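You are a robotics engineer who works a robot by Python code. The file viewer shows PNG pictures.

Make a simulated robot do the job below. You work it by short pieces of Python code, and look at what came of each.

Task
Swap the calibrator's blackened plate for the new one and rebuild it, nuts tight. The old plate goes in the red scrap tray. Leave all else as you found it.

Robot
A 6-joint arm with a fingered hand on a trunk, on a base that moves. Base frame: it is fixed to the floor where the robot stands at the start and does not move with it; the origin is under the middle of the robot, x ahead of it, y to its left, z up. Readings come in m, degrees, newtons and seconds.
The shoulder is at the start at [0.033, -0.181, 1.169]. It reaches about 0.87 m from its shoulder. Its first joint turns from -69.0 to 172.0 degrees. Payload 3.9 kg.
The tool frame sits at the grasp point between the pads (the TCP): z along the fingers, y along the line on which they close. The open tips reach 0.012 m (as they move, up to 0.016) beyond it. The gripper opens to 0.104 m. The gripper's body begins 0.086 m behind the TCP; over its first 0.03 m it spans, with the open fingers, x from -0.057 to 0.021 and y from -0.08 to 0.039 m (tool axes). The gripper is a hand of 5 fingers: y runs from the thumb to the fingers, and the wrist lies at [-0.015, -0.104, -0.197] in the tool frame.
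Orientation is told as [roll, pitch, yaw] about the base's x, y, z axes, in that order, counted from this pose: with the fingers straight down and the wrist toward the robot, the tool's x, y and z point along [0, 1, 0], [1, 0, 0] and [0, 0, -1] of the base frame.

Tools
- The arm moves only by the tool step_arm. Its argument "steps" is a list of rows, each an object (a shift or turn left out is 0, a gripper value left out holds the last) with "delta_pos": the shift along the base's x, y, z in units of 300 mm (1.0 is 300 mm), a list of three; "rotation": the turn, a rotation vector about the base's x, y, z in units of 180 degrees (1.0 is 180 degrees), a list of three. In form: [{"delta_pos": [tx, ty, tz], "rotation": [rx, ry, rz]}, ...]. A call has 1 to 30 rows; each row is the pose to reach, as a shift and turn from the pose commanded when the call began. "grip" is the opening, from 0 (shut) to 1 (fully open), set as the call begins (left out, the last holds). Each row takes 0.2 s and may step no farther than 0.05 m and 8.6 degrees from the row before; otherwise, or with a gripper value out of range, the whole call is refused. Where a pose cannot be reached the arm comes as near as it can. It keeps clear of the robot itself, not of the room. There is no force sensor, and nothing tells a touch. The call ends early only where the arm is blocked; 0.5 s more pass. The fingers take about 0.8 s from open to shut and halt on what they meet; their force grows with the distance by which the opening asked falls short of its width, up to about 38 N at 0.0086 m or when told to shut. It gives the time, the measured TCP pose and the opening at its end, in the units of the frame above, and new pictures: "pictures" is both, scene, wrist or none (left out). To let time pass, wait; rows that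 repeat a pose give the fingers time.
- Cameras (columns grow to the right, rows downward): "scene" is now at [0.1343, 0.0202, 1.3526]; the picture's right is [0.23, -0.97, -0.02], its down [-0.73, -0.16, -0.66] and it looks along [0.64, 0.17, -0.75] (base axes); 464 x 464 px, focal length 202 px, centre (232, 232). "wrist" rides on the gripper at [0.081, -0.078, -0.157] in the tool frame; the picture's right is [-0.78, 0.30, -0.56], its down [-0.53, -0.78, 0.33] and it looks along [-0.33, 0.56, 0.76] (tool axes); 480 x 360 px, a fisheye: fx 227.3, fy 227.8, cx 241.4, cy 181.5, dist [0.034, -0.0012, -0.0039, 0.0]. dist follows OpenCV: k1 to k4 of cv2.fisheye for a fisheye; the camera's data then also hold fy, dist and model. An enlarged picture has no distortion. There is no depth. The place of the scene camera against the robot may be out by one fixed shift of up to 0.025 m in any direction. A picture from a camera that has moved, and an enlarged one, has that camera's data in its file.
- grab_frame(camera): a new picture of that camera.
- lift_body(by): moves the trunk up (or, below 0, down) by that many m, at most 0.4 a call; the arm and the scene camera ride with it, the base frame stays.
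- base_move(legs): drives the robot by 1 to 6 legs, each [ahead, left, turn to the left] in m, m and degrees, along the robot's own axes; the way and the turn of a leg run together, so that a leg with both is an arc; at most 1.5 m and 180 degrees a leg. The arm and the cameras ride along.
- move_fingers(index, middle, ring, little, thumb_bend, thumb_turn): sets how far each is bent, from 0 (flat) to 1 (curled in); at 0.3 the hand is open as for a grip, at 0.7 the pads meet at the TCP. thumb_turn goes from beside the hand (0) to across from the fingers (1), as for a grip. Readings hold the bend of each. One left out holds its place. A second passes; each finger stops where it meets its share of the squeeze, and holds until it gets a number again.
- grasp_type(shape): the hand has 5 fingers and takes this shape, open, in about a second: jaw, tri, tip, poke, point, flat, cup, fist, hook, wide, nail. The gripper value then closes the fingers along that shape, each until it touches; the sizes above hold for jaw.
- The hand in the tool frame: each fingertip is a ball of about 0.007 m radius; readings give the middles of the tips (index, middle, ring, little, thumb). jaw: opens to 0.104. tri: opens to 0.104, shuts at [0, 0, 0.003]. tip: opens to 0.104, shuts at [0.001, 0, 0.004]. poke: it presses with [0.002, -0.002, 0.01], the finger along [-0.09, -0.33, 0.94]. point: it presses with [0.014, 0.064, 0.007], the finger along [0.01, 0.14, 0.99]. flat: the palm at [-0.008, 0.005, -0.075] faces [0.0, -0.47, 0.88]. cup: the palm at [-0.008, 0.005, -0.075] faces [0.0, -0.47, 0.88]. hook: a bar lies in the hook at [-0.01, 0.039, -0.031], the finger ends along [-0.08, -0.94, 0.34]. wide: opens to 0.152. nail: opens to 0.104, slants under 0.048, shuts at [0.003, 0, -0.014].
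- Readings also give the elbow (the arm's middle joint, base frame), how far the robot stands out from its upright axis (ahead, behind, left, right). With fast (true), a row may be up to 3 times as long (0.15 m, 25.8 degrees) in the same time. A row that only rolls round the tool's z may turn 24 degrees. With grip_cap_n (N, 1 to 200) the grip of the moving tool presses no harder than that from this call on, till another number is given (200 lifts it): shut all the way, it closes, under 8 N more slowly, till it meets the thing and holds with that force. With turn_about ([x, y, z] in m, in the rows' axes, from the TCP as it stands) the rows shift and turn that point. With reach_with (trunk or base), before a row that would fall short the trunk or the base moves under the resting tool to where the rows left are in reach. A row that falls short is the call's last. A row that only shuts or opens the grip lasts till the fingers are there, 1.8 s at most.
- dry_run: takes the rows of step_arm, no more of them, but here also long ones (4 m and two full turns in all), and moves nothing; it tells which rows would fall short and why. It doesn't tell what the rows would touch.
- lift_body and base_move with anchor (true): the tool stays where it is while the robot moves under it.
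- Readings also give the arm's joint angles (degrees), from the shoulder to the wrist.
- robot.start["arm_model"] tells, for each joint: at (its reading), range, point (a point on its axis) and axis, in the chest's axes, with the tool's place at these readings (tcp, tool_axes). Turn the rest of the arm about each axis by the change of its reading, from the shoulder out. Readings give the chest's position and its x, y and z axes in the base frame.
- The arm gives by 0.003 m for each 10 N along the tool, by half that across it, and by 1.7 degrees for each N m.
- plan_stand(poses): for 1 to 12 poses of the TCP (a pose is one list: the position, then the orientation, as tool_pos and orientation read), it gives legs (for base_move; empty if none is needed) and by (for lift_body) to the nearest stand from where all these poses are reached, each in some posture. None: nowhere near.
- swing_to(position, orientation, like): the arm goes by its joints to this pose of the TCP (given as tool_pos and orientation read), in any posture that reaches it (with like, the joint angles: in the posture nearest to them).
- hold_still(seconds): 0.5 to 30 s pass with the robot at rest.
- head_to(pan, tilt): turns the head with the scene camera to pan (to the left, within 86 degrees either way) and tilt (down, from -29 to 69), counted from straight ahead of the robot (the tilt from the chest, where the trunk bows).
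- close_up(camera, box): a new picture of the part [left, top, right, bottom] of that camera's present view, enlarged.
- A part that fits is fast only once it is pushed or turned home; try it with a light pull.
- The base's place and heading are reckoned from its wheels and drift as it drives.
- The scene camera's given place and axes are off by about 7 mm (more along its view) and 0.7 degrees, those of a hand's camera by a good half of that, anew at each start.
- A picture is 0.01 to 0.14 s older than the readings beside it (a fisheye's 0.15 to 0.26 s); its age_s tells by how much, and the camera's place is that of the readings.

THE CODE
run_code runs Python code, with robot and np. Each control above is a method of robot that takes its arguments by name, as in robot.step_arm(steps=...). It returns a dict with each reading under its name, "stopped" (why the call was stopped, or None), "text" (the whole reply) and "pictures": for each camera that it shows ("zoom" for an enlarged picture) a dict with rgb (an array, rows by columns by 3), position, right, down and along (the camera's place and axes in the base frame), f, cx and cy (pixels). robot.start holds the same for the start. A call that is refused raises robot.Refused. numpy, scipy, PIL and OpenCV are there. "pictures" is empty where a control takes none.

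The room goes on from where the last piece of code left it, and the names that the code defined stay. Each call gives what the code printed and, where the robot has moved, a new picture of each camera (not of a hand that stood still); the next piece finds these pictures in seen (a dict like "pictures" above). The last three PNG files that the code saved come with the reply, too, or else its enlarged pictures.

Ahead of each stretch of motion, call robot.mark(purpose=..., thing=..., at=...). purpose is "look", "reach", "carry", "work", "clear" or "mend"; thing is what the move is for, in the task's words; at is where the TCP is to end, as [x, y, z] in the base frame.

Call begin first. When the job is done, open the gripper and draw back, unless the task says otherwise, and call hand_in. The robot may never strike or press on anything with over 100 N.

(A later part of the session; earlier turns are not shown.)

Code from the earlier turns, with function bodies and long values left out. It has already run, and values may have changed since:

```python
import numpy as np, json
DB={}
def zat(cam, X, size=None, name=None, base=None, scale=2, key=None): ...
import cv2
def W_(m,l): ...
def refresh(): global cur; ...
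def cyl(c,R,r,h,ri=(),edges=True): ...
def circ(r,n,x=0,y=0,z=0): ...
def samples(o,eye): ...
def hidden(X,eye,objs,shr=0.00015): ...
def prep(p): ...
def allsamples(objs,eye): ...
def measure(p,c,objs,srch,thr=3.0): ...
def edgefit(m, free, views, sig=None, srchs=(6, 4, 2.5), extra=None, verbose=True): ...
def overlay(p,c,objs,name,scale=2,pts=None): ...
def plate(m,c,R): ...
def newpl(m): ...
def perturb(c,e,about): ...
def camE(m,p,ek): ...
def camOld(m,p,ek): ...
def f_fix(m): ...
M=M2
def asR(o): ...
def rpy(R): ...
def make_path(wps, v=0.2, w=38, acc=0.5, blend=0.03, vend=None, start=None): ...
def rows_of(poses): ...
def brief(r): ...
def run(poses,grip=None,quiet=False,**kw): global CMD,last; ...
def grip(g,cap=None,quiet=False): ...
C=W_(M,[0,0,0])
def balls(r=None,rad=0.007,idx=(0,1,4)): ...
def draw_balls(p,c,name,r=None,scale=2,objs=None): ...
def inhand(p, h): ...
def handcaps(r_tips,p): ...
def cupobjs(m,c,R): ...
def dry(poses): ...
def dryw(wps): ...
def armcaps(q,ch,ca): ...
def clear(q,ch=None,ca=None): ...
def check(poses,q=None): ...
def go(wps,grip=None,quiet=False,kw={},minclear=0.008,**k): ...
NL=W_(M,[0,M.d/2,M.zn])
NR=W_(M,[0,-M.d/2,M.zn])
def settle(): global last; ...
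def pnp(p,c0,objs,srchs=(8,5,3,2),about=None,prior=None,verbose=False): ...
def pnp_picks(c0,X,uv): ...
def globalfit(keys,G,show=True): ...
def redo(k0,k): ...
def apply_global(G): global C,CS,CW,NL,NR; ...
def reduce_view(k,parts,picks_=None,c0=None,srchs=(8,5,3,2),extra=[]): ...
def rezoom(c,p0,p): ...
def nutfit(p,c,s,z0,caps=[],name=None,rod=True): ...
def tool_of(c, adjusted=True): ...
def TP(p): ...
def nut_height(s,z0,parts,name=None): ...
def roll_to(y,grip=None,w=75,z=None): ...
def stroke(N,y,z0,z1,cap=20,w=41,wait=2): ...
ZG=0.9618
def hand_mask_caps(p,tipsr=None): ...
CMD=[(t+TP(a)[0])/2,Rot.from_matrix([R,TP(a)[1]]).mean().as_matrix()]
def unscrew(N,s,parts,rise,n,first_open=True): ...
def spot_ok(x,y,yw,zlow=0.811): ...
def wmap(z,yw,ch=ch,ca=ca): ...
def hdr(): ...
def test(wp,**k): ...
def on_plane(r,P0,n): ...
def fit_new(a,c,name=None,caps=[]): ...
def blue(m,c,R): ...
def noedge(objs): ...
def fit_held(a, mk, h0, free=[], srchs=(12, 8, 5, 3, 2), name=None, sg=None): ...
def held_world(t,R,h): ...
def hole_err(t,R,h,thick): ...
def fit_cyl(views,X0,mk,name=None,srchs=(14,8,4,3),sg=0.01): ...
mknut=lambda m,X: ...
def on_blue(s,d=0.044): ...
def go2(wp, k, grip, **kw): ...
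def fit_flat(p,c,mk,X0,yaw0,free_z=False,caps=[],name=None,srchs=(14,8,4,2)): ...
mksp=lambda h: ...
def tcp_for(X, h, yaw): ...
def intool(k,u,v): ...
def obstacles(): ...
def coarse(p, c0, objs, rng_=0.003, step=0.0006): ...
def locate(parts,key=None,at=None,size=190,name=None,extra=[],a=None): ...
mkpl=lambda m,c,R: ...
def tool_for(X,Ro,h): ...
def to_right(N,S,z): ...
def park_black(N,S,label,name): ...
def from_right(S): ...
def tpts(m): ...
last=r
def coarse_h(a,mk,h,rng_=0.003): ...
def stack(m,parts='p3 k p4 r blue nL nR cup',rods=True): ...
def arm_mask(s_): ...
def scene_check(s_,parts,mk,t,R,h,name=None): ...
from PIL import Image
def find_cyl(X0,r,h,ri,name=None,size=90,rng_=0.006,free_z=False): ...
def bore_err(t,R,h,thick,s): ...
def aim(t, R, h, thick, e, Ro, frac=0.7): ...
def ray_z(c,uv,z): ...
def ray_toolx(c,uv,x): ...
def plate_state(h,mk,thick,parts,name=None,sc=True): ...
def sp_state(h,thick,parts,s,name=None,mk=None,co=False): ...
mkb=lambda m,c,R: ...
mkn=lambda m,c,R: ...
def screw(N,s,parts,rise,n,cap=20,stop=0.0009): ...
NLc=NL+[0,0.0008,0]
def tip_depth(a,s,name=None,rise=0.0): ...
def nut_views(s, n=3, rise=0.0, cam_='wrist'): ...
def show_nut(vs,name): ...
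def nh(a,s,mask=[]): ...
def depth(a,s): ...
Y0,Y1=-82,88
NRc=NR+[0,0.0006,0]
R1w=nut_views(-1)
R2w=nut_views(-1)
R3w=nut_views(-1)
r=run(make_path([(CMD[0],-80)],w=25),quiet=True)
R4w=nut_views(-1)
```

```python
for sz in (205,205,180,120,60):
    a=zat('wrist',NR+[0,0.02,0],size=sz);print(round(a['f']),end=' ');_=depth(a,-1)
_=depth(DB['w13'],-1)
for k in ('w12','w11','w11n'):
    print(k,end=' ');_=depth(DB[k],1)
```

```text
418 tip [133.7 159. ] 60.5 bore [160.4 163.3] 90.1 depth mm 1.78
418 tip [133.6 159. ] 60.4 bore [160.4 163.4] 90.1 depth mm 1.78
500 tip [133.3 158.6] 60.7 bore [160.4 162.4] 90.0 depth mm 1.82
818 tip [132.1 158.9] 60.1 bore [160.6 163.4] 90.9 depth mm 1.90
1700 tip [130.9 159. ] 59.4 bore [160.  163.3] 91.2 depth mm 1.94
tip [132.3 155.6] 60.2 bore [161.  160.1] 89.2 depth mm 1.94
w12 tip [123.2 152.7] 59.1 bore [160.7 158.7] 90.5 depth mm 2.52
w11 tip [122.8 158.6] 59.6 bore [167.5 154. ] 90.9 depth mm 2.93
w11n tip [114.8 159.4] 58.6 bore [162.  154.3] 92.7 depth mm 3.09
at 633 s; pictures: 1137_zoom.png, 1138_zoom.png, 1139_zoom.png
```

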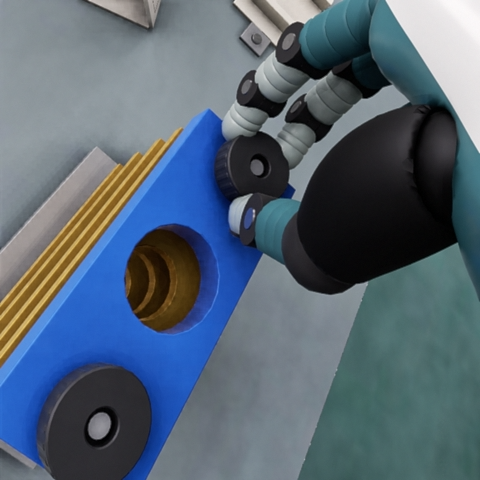

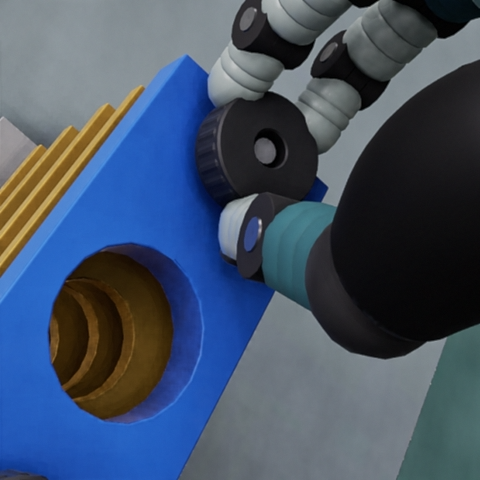

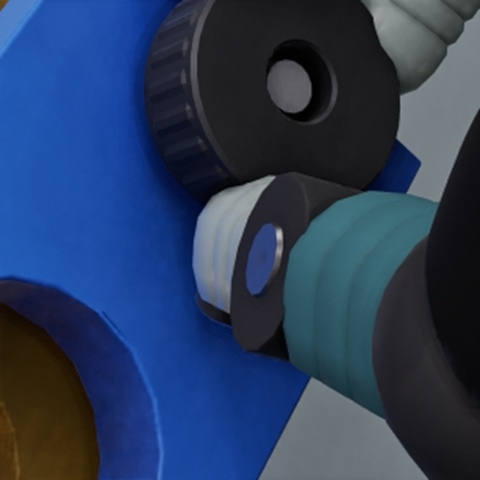

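```python
def rib_phase(V):
    sd=V[1];th=np.arange(0,360,0.4);col=sd[35:90].mean(0);ok=col>0
    # leave out the thumb and the far flanks
    idx=np.where(ok)[0]
    if ok[0] and ok[-1]:
        k=np.where(~ok)[0];idx=np.r_[np.arange(k[-1]+1,900),np.arange(0,k[0])]
    idx=idx[60:210];v=np.log(col[idx]+1);v=v-cv2.blur(v[None],(37,1))[0]
    z=(v*np.hanning(len(v))*np.exp(1j*np.radians(th[idx])*24)).sum();return round(float(np.degrees(np.angle(z))/24%15),1),round(abs(z),2)
print([rib_phase(v) for v in (R1w,R2w,R3w,R4w)])
roll_to(-10,grip=0.40);settle();refresh();R5w=nut_views(-1);print('open',rib_phase(R5w));_=depth(zat('wrist',NR,size=60),-1)
r=stroke(NRc,-10-30,ZG,ZG-0.0001,cap=200,w=25,wait=4);print(r['orientation'],r['tool_pos'],r['fingertips'],r['gripper_width'])
refresh();R6w=nut_views(-1);print(rib_phase(R6w));_=depth(zat('wrist',NR,size=60),-1)
r=run(make_path([(CMD[0],-53)],w=25),quiet=True);print(r['orientation'],r['tool_pos'],r['fingertips'],r['gripper_width'])
refresh();R7w=nut_views(-1);print(rib_phase(R7w));_=depth(zat('wrist',NR,size=60),-1);show_nut([R5w,R6w,R7w],'z1');b=zat('wrist',CMD[0],size=80,name='z2')
```

```text
[(1.1, np.float64(9.53)), (14.0, np.float64(8.86)), (11.6, np.float64(7.8)), (1.7, np.float64(5.84))]
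open (2.4, np.float64(10.11))
tip [127.7 154.6] 58.6 bore [163.3 160. ] 91.2 depth mm 2.36
[-0.5, -0.5, -40.1] [0.677, 0.1782, 0.9629] [[0.0062, 0.0134, 0.0036], [-0.0087, 0.0079, 0.0017], [-0.0253, -0.0039, -0.0662], [-0.0372, -0.0062, -0.0698], [-0.006, 0.0036, -0.0045]] 0.0076
(13.7, np.float64(9.64))
tip [128.  154.7] 59.1 bore [157.2 160.5] 91.4 depth mm 2.05
[0.6, -0.5, -52.5] [0.6854, 0.1865, 0.9639] [[0.0097, 0.0052, 0.003], [-0.0075, 0.0137, 0.0064], [-0.0253, -0.0039, -0.0662], [-0.0372, -0.0062, -0.0698], [-0.0023, 0.0137, -0.008]] 0.0002
(6.7, np.float64(8.96))
tip [128.8 159.9] 59.1 bore [161.  161.4] 87.9 depth mm 2.17
at 641 s; pictures: scene, wrist, z1.png, z2.png
```

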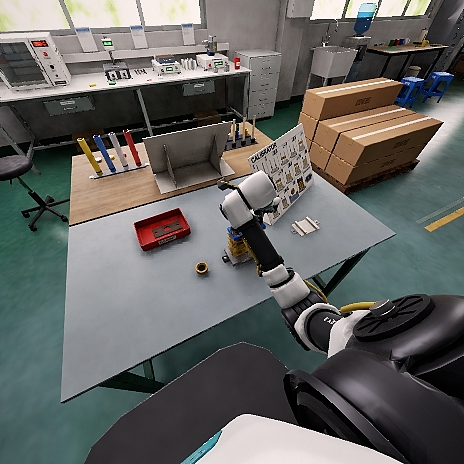

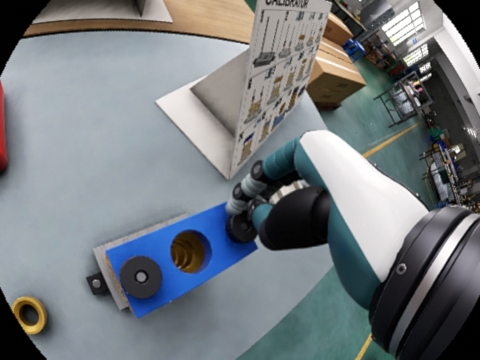

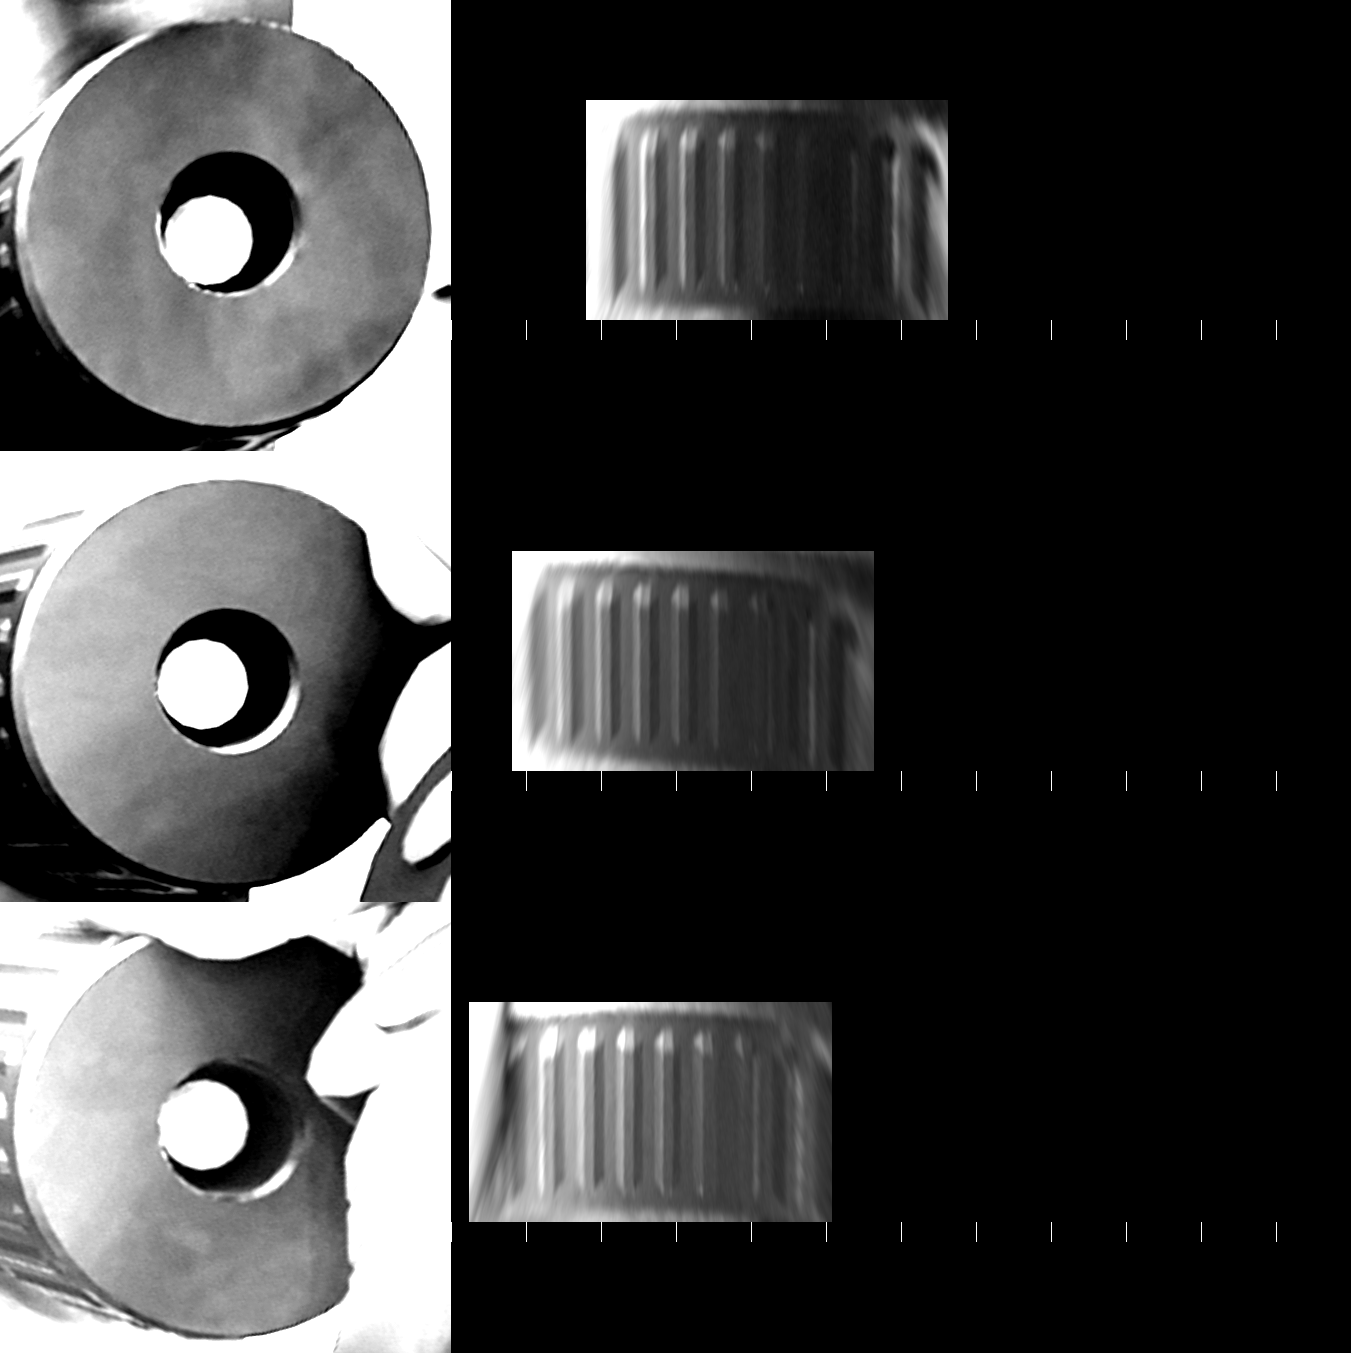

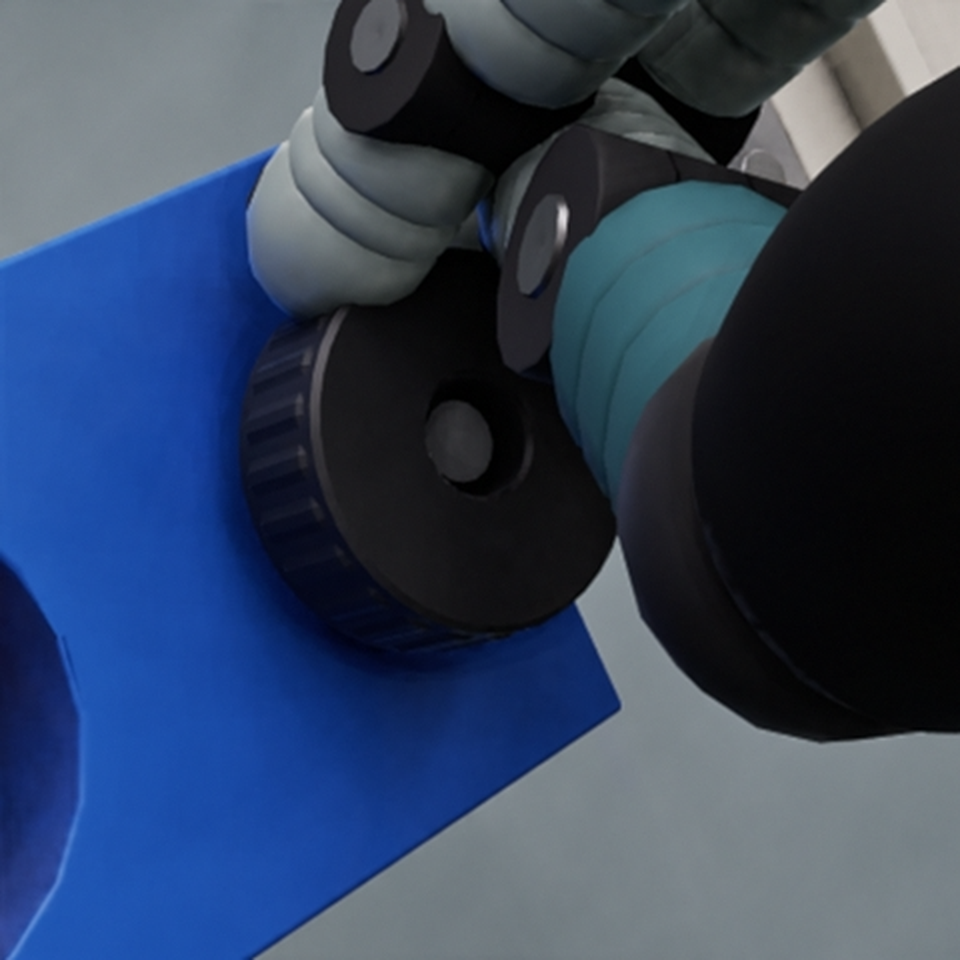

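```python
robot.mark(purpose='clear',thing='right nut',at=[NR[0],NR[1],0.99])
wp=[([CMD[0][0],CMD[0][1],0.968],-53,0.015),([CMD[0][0]+0.002,CMD[0][1],0.99],-45,0.08),([0.684,0.235,0.992],10),([NLc[0],NLc[1],0.99],60),([NLc[0],NLc[1],0.982],62,0.05)]
print(test(wp,blend=[0.002,0.008,0.02,0.004],w=41))
go(wp,blend=[0.002,0.008,0.02,0.004],w=41,grip=0.42,kw={'grip_cap_n':20});settle();refresh()
a,c,t,R=locate('p3 k p4 r blue nL nR',name='z2')
print(last['fingertips'])
a=zat('scene',C+[0,0,0.11],name='z3');print('heights',nh(a,1),nh(a,-1))
for s in(1,-1): _=depth(zat('wrist',W_(M,[0,s*M.d/2,M.zn]),size=60),s)
ims=[]
for s in(1,-1):
    im=depth(a,s);ims.append(im)
    for k in('s2','s3','s9'):
        print(k,end=' ');ims.append(depth(DB[k],s))
Image.fromarray(np.vstack([np.hstack(ims[:4]),np.hstack(ims[4:8])])).save('z1.png')
```

```text
('every row is in reach', {'margin': 11.6, 'maxstep': 8.1, 'n': 19, 'q': [18.0, 40.0, 0.0, 110.0, 71.0, -93.0, -36.0], 'stack': (0.06, 'palm'), 'table': (0.17, 'fore'), 'card': (0.132, 'palm'), 'rodL': (0.065, 'palm'), 'rodR': (0.048, 'palm')})
t 645.2 pos [0.6823, 0.2798, 0.9819] rpy [0.0, -0.1, 62.1] w 0.0443 q [18.9, 38.8, 0.0, 109.4, 70.1, -94.1, -36.4] stopped None
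pnp n 527 med 0.37 shift mm [ 0.48 -0.1  -0.94] deg [-0.02  0.09 -0.1 ]
tool by stack [0.6829 0.2793 0.9814] [ 0.1  -0.16 61.87] | by camera reading [0.6816 0.2789 0.9821] [ 0.03 -0.21 61.97] | cmd [0.6825 0.28   0.982 ] [ 0.  0. 62.]
[[0.0076, 0.0286, 0.0038], [-0.008, 0.0301, 0.0039], [-0.0252, -0.0072, -0.055], [-0.0362, -0.008, -0.0612], [-0.001, -0.0302, 0.0032]]
heights 0.63 0.8
tip [126.7 162. ] 59.4 bore [161.2 159.7] 92.7 depth mm 2.59
tip [126.7 154.2] 59.4 bore [165.9 157.9] 91.4 depth mm 2.80
tip [120.  160.5] 59.8 bore [166.6 163.2] 90.1 depth mm 2.59
s2 tip [118.6 158.6] 59.1 bore [165.1 161.3] 90.0 depth mm 2.58
s3 tip [120.  156.3] 57.8 bore [166.6 159.2] 90.6 depth mm 2.59
s9 tip [117.3 158.8] 60.0 bore [165.4 161.6] 91.4 depth mm 2.66
tip [113.4 159.3] 60.0 bore [167.4 162.8] 90.7 depth mm 2.70
s2 tip [139.7 159.2] 58.8 bore [160.8 155.8] 88.2 depth mm 1.06
s3 tip [132.1 159.5] 59.7 bore [163.4 160.7] 82.4 depth mm 1.59
s9 tip [116.9 159.4] 59.2 bore [166.8 163.5] 89.8 depth mm 2.50
at 646 s; pictures: scene, wrist, z2.png, z3.png, z1.png
```

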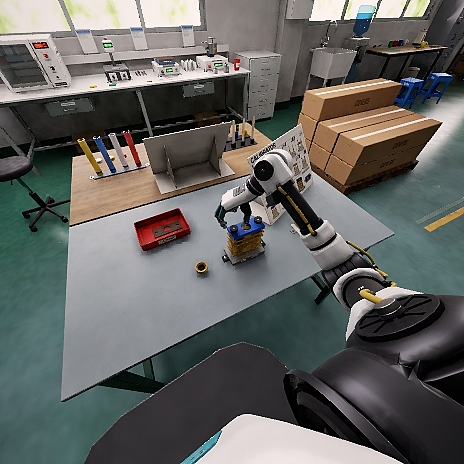

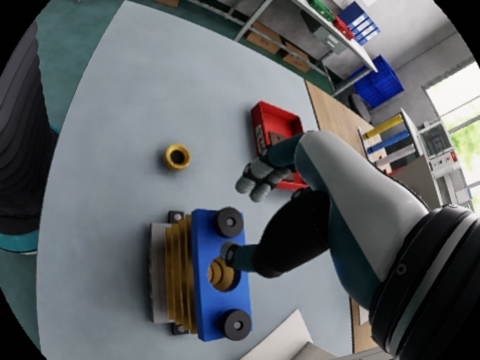

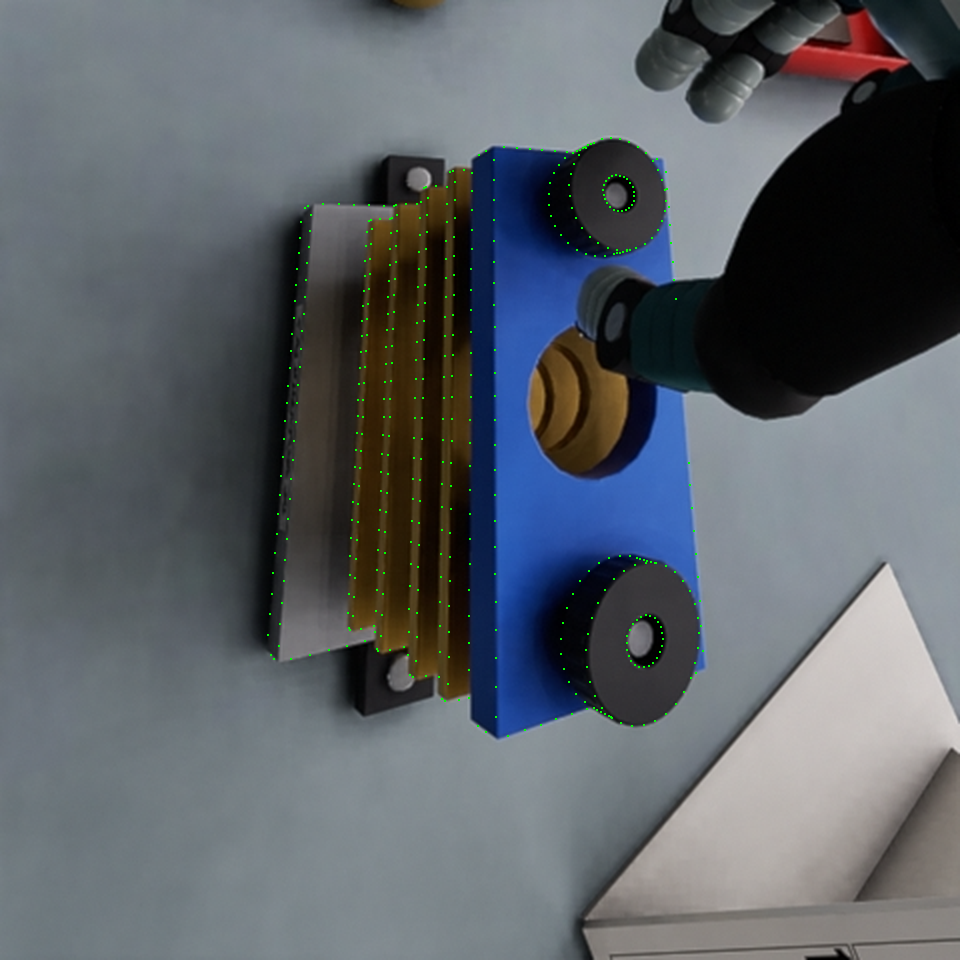

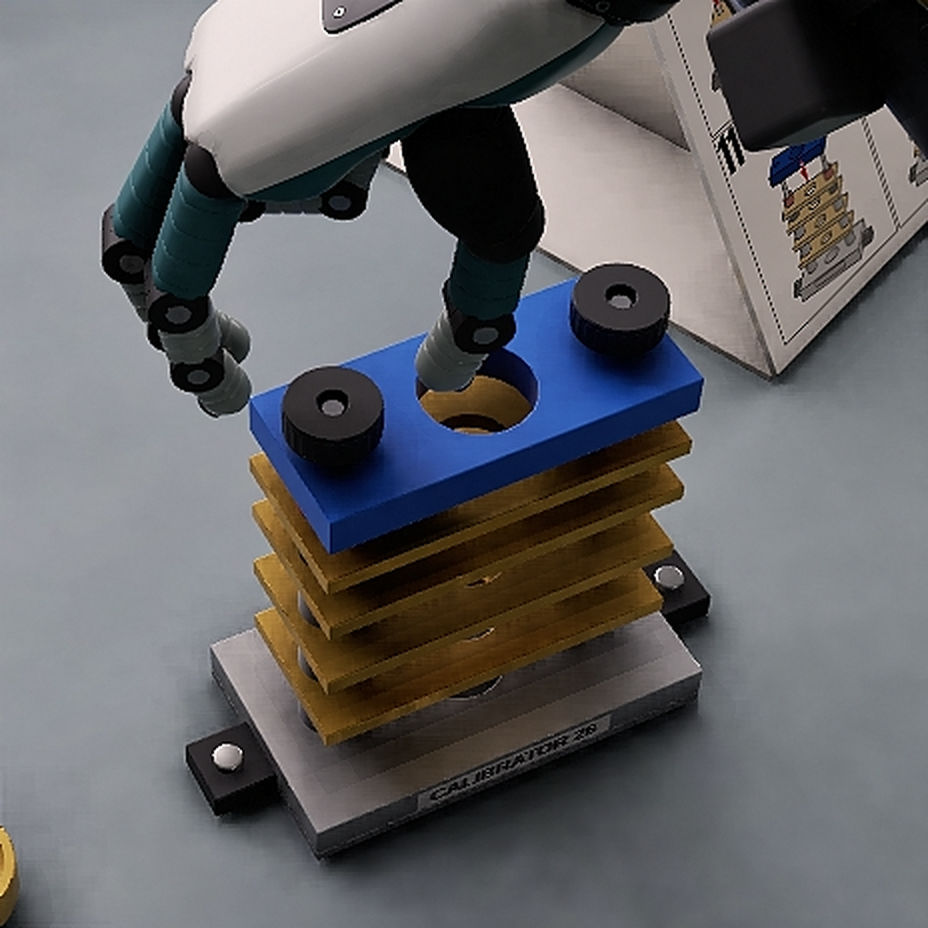

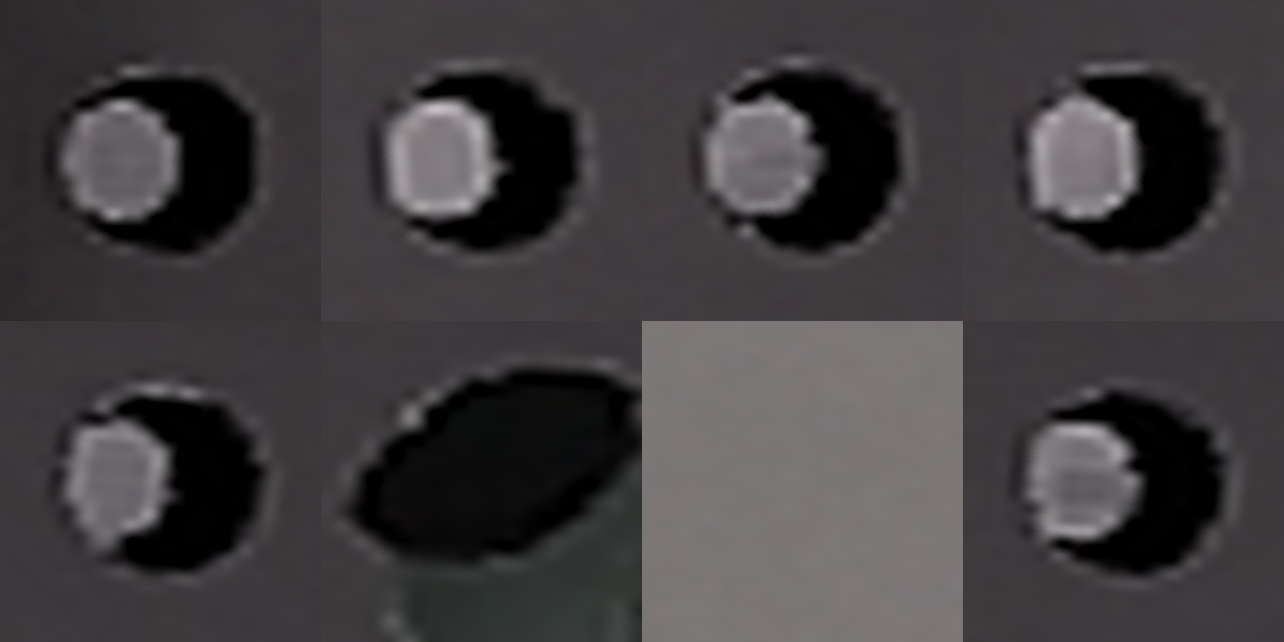

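```python
robot.mark(purpose='work',thing='left nut',at=[NLc[0],NLc[1],ZG])
Nl=NL+[0,0.0006,0];zg=ZG-0.0003
go([([Nl[0],Nl[1],zg],62,0.05)])
settle();refresh();Vs=[nut_views(1,n=1)];ph=rib_phase(Vs[-1]);print('open',ph)
grip(0,cap=30)
def nudge(s,y,Vs):
    r=run(make_path([(CMD[0],y)],w=25),quiet=True)
    refresh();Vs.append(nut_views(s,n=1));p0,p1=rib_phase(Vs[-2]),rib_phase(Vs[-1]);d=(p1[0]-p0[0]+13.2)%15-13.2
    f=np.array(r['fingertips'])[[0,1,4]]*1000
    print('yaw',r['orientation'],'pos',r['tool_pos'],'phase',p1,'nut moved %.1f'%d,'x',f[:,0].round(1),'y',f[:,1].round(1),'z',f[:,2].round(1));return d,f
y=62
for i in range(3):
    y-=12;d,f=nudge(1,y,Vs)
    if f[2,0]<-6.5 or f[2,1]>-14: break
show_nut(Vs[-4:],'z1');b=zat('wrist',CMD[0],size=80,name='z2')
```

```text
t 646.7 pos [0.682, 0.2796, 0.9622] rpy [0.1, -0.2, 62.0] w 0.0443 q [17.2, 37.5, 0.0, 108.1, 68.4, -92.6, -38.5] stopped None
open (5.9, np.float64(1.65))
t 648.9 pos [0.682, 0.2799, 0.9623] rpy [0.1, -0.3, 62.0] w 0.0186 q [17.2, 37.5, 0.0, 108.1, 68.5, -92.5, -38.5] stopped None
   tips [[0.0097, 0.0152, 0.0041], [-0.0108, 0.0156, 0.0033], [-0.025, -0.0062, -0.0606], [-0.0354, -0.0077, -0.0657], [0.0003, -0.018, 0.0028]] bend [0.63, 0.64, 0.98, 0.99, 0.61, 1.0]
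yaw [0.5, -0.2, 50.4] pos [0.6819, 0.2805, 0.9621] phase (5.5, np.float64(3.02)) nut moved -0.4 x [  7.1 -12.8  -2.9] y [ 15.2  12.5 -18.5] z [4.2 3.1 2. ]
yaw [0.4, -0.4, 38.9] pos [0.6826, 0.28, 0.9621] phase (5.2, np.float64(4.04)) nut moved -0.3 x [  5.2 -10.7  -5.8] y [ 16.6  13.1 -17.7] z [4.4 3.  1.4]
yaw [-0.1, -0.3, 26.2] pos [0.6843, 0.2785, 0.9628] phase (14.1, np.float64(8.42)) nut moved -6.1 x [ 9.3 -7.9 -4.2] y [ 16.3  15.5 -16.8] z [3.8 3.1 2.2]
at 653 s; pictures: scene, wrist, z1.png, z2.png
```

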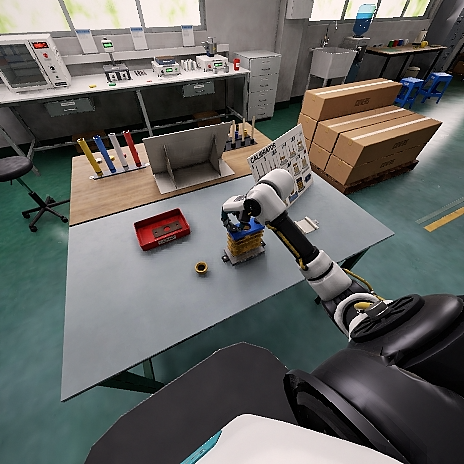

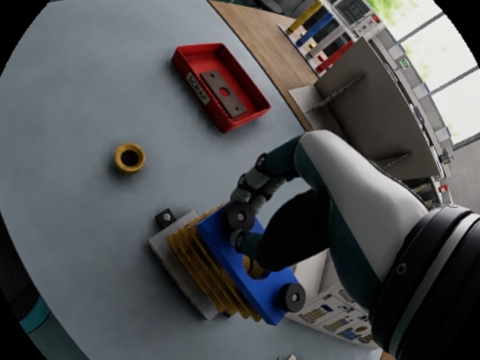

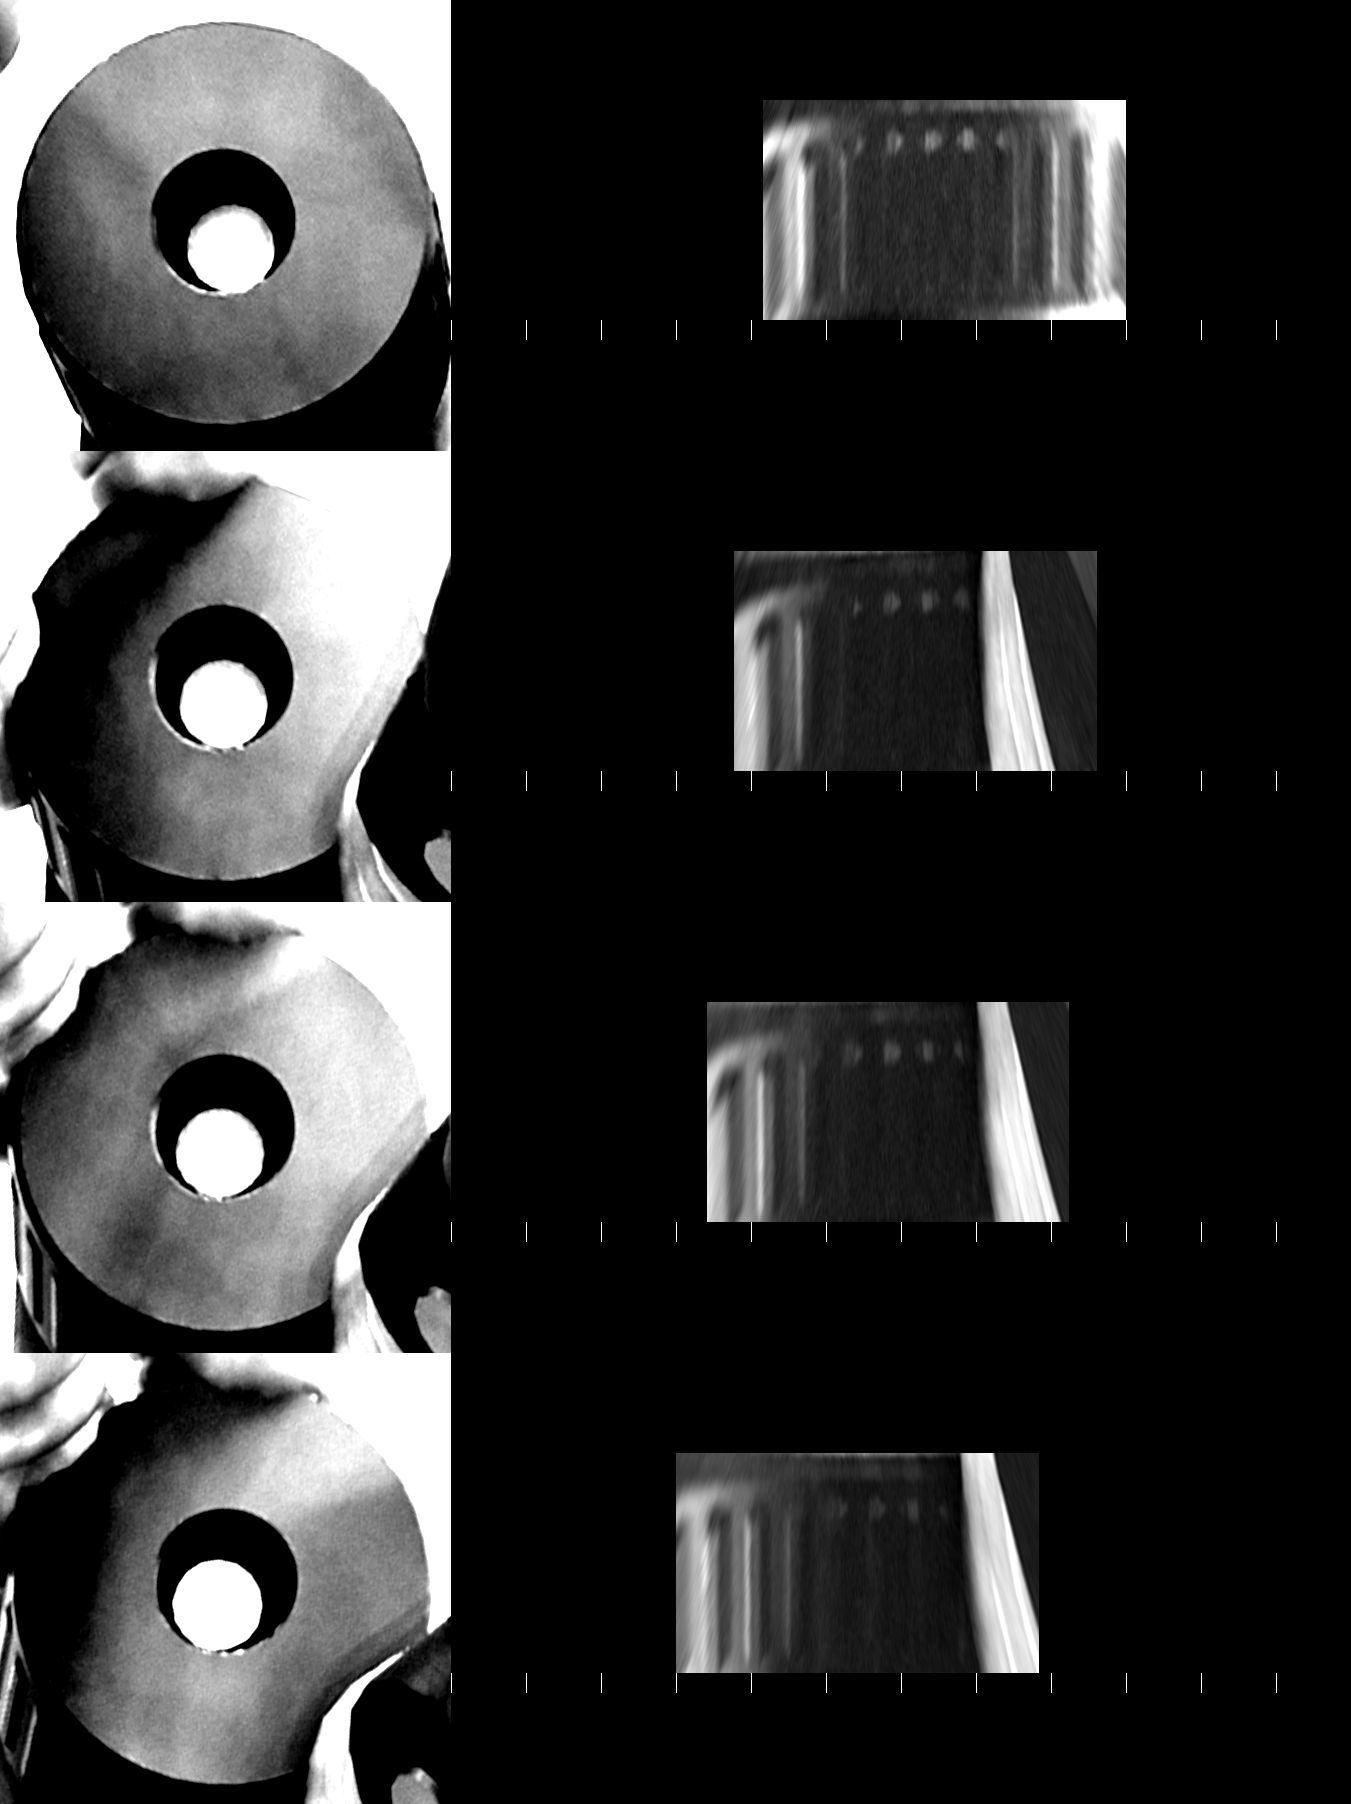

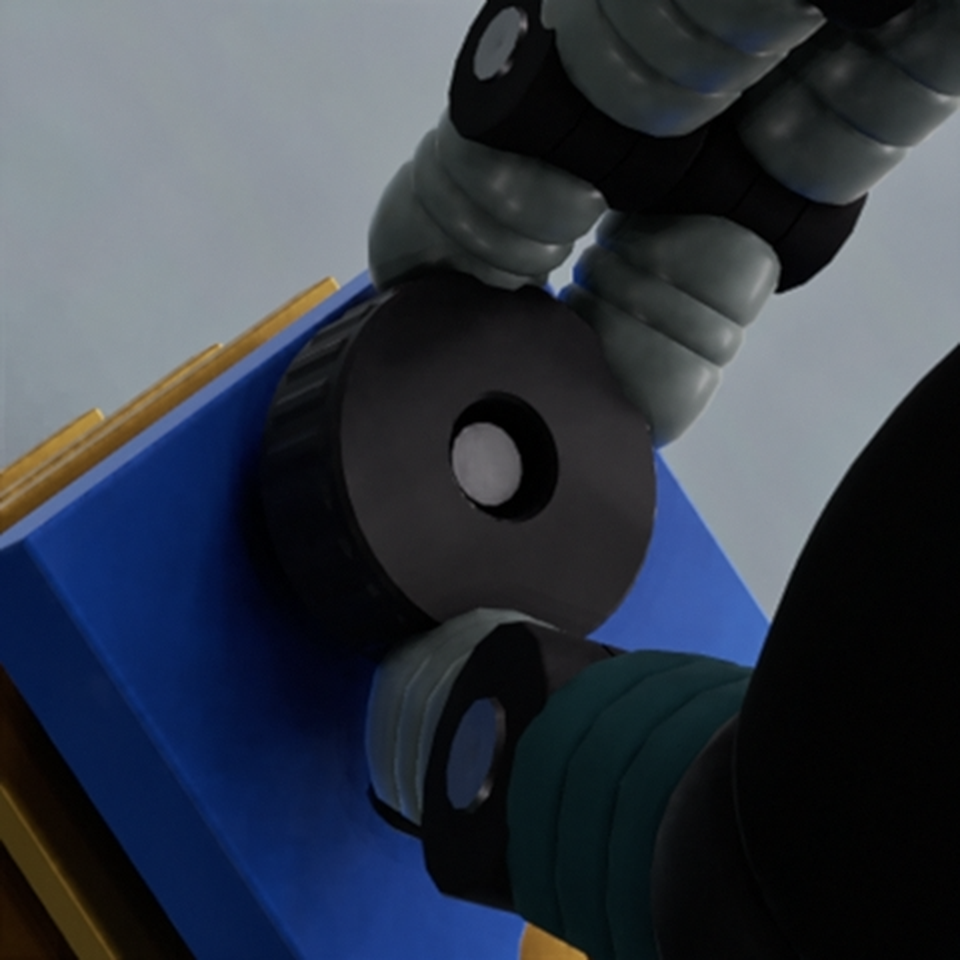

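```python
still=0
for i in range(5):
    y-=12;d,f=nudge(1,y,Vs)
    still=still+1 if d>-2.5 else 0
    if f[2,0]<-7.5 or f[2,1]>-14 or still>=2: break
show_nut(Vs[-4:],'z1');b=zat('wrist',CMD[0],size=80,name='z2');_=depth(zat('wrist',NL,size=60),1)
```

```text
yaw [-0.1, -0.1, 14.6] pos [0.6827, 0.2779, 0.9618] phase (13.2, np.float64(7.87)) nut moved -0.9 x [ 13.3 -11.1  -0.2] y [ 14.1  13.  -17.4] z [3.9 2.2 1.7]
yaw [0.0, 0.0, 2.6] pos [0.6826, 0.275, 0.9621] phase (6.6, np.float64(12.0)) nut moved -6.6 x [ 8.7 -7.5  1.2] y [ 17.3  13.  -18.4] z [5.1 3.3 2.4]
yaw [-0.4, -0.3, -10.3] pos [0.6814, 0.2713, 0.9624] phase (8.1, np.float64(10.95)) nut moved 1.5 x [  6.4 -10.   -3.6] y [ 18.6   6.3 -14.4] z [ 5.4 -0.2  1.2]
yaw [-0.6, -0.6, -21.8] pos [0.6819, 0.272, 0.9615] phase (8.1, np.float64(12.01)) nut moved 0.0 x [ 6.8 -9.4 -6.8] y [ 16.2   9.2 -13.2] z [5.3 1.3 0.2]
tip [132.8 162. ] 58.9 bore [159.8 167.6] 91.3 depth mm 1.83
at 659 s; pictures: scene, wrist, z1.png, z2.png
```

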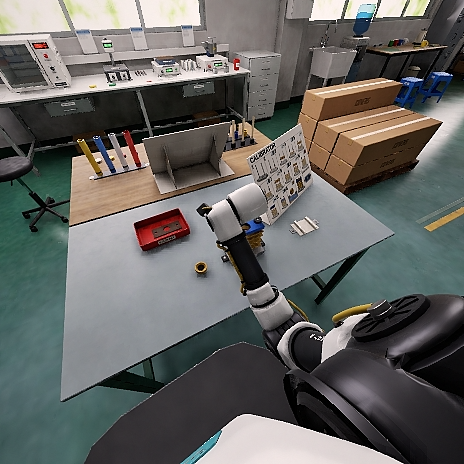

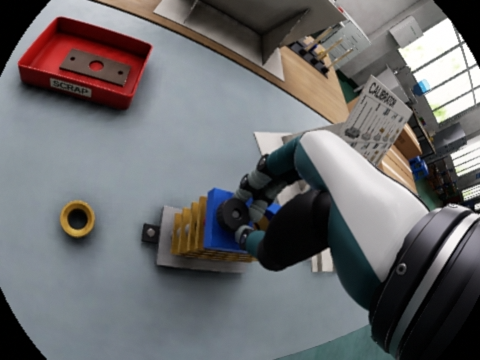

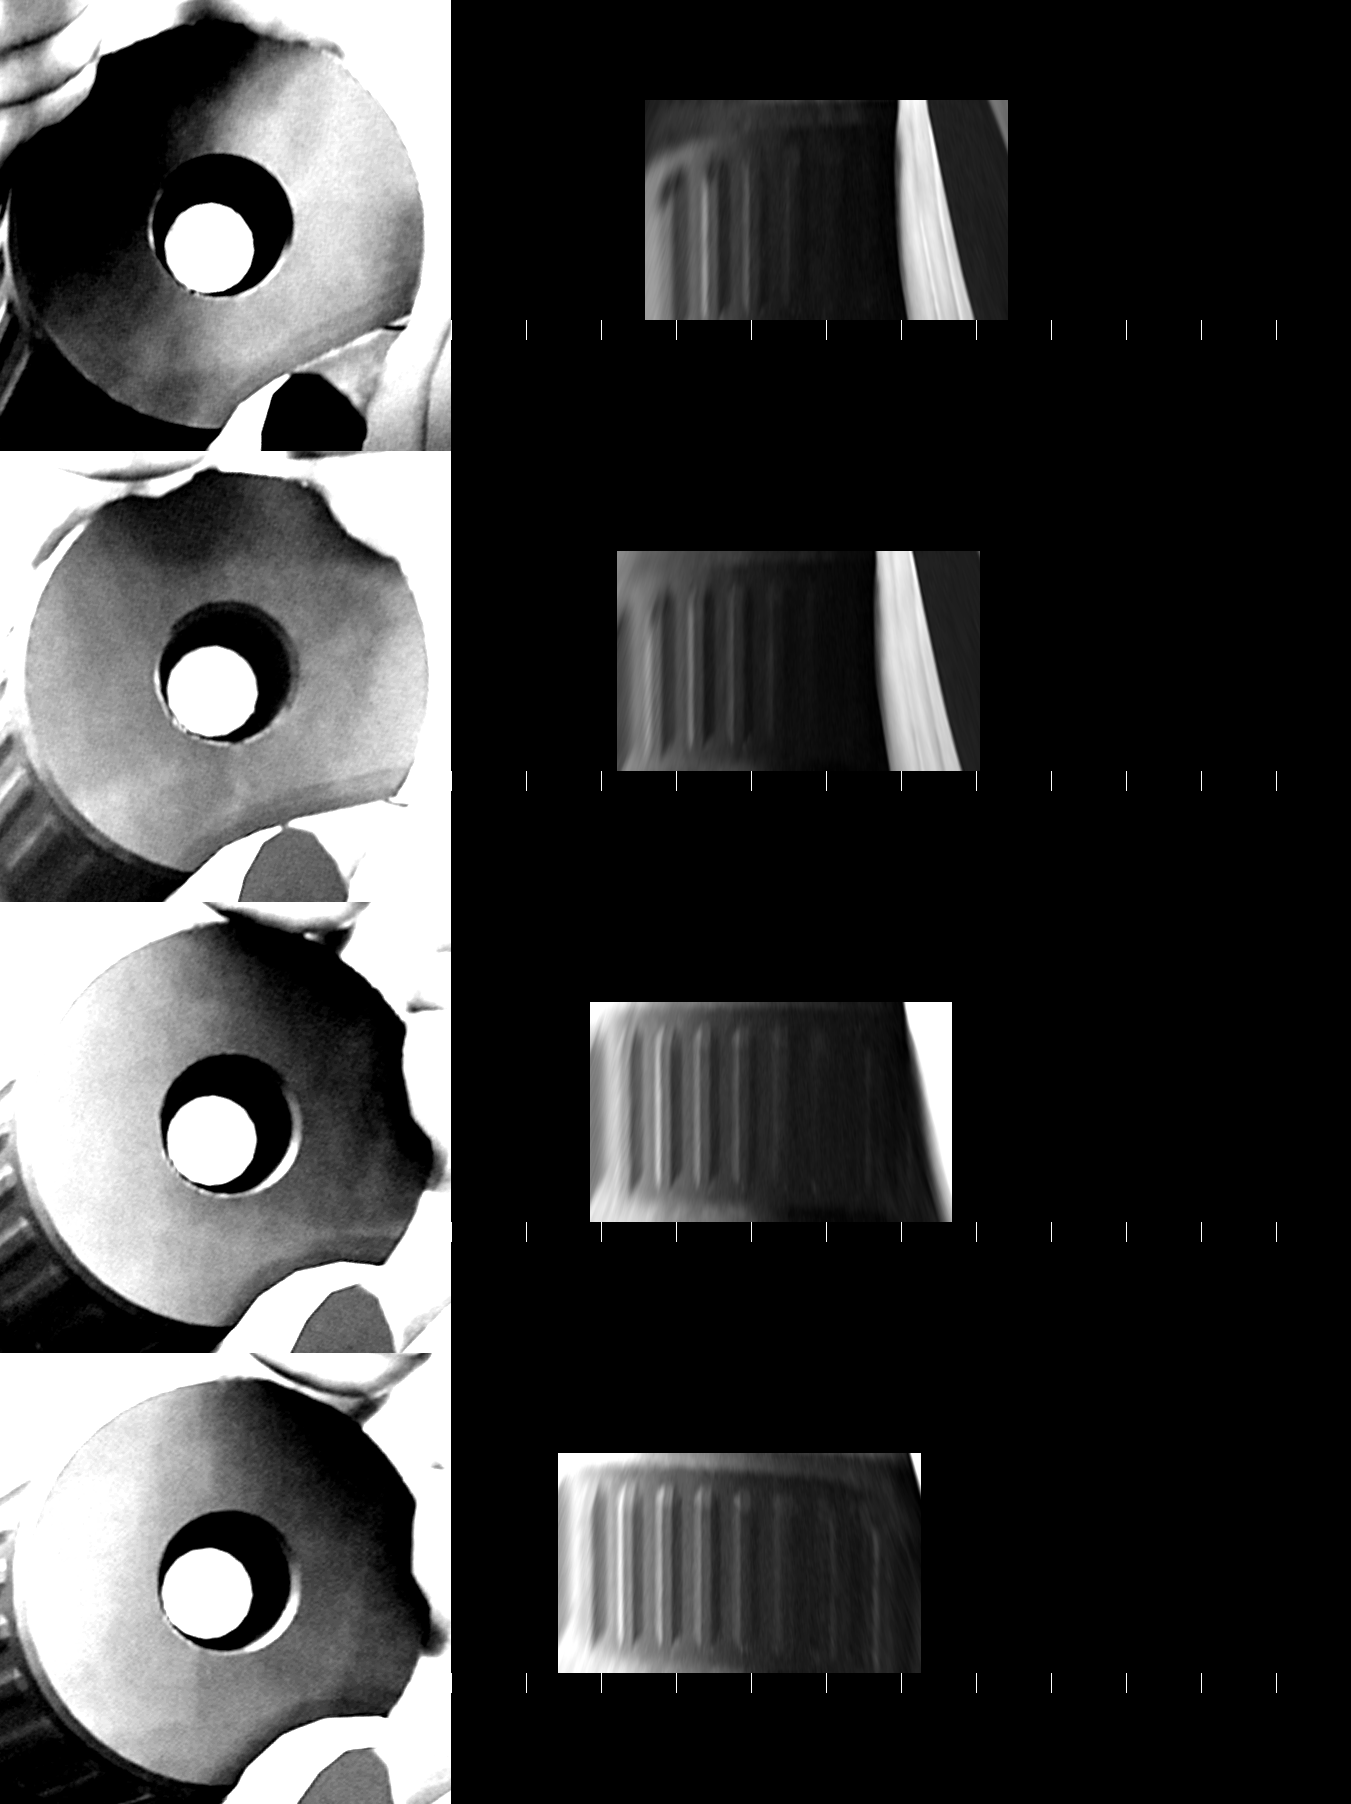

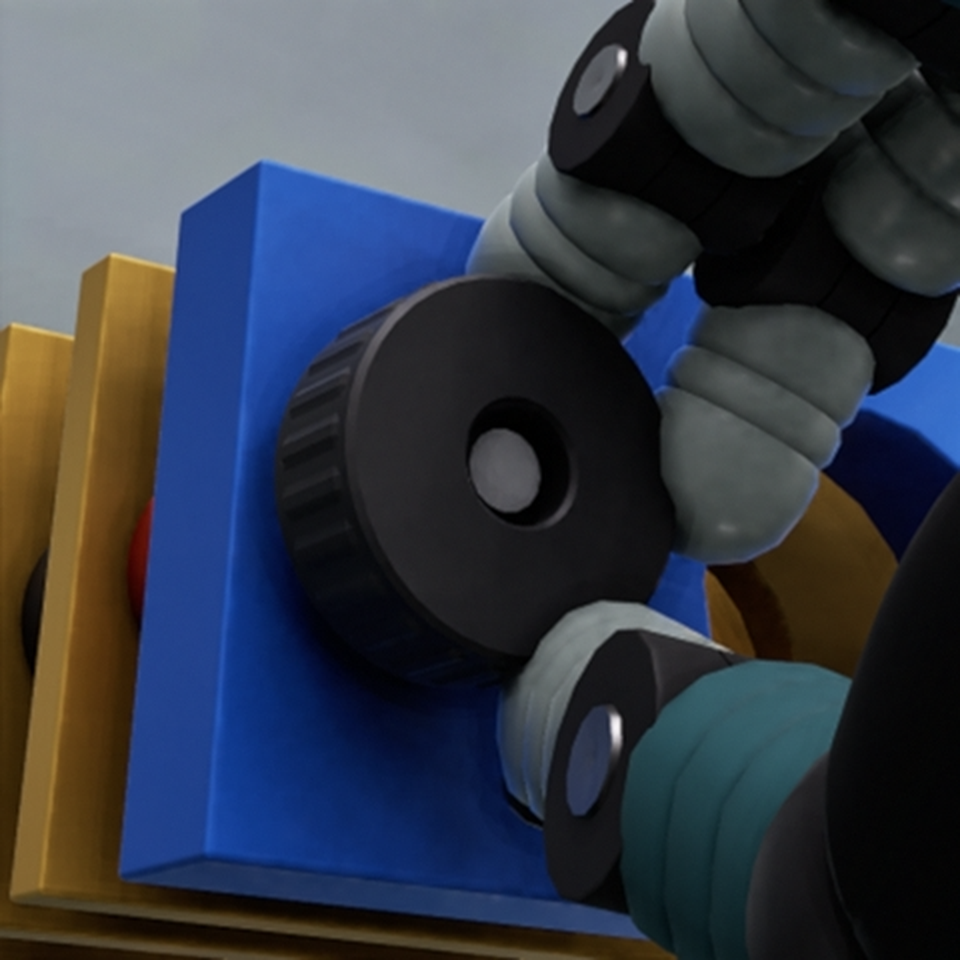

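```python
robot.mark(purpose='clear',thing='left nut',at=[NLc[0],NLc[1],0.99])
grip(0.42,cap=20);refresh();Vs.append(nut_views(1,n=1));print(rib_phase(Vs[-2]),rib_phase(Vs[-1]));_=depth(zat('wrist',NL,size=60),1)
show_nut(Vs[-2:],'z1')
```

```text
t 660.2 pos [0.6825, 0.278, 0.9612] rpy [-0.1, 0.0, -21.6] w 0.0442 q [12.1, 6.9, 0.0, 118.3, -8.5, -95.7, 21.9] stopped None
   tips [[0.0079, 0.0287, 0.004], [-0.0093, 0.0286, 0.0041], [-0.025, -0.007, -0.057], [-0.0354, -0.0081, -0.063], [0.0004, -0.0297, 0.003]] bend [0.53, 0.53, 0.96, 0.97, 0.52, 1.0]
(8.1, np.float64(12.01)) (8.9, np.float64(12.21))
tip [129.7 155.1] 59.2 bore [161.1 161. ] 91.6 depth mm 2.09
at 660 s; pictures: scene, wrist, z1.png
```

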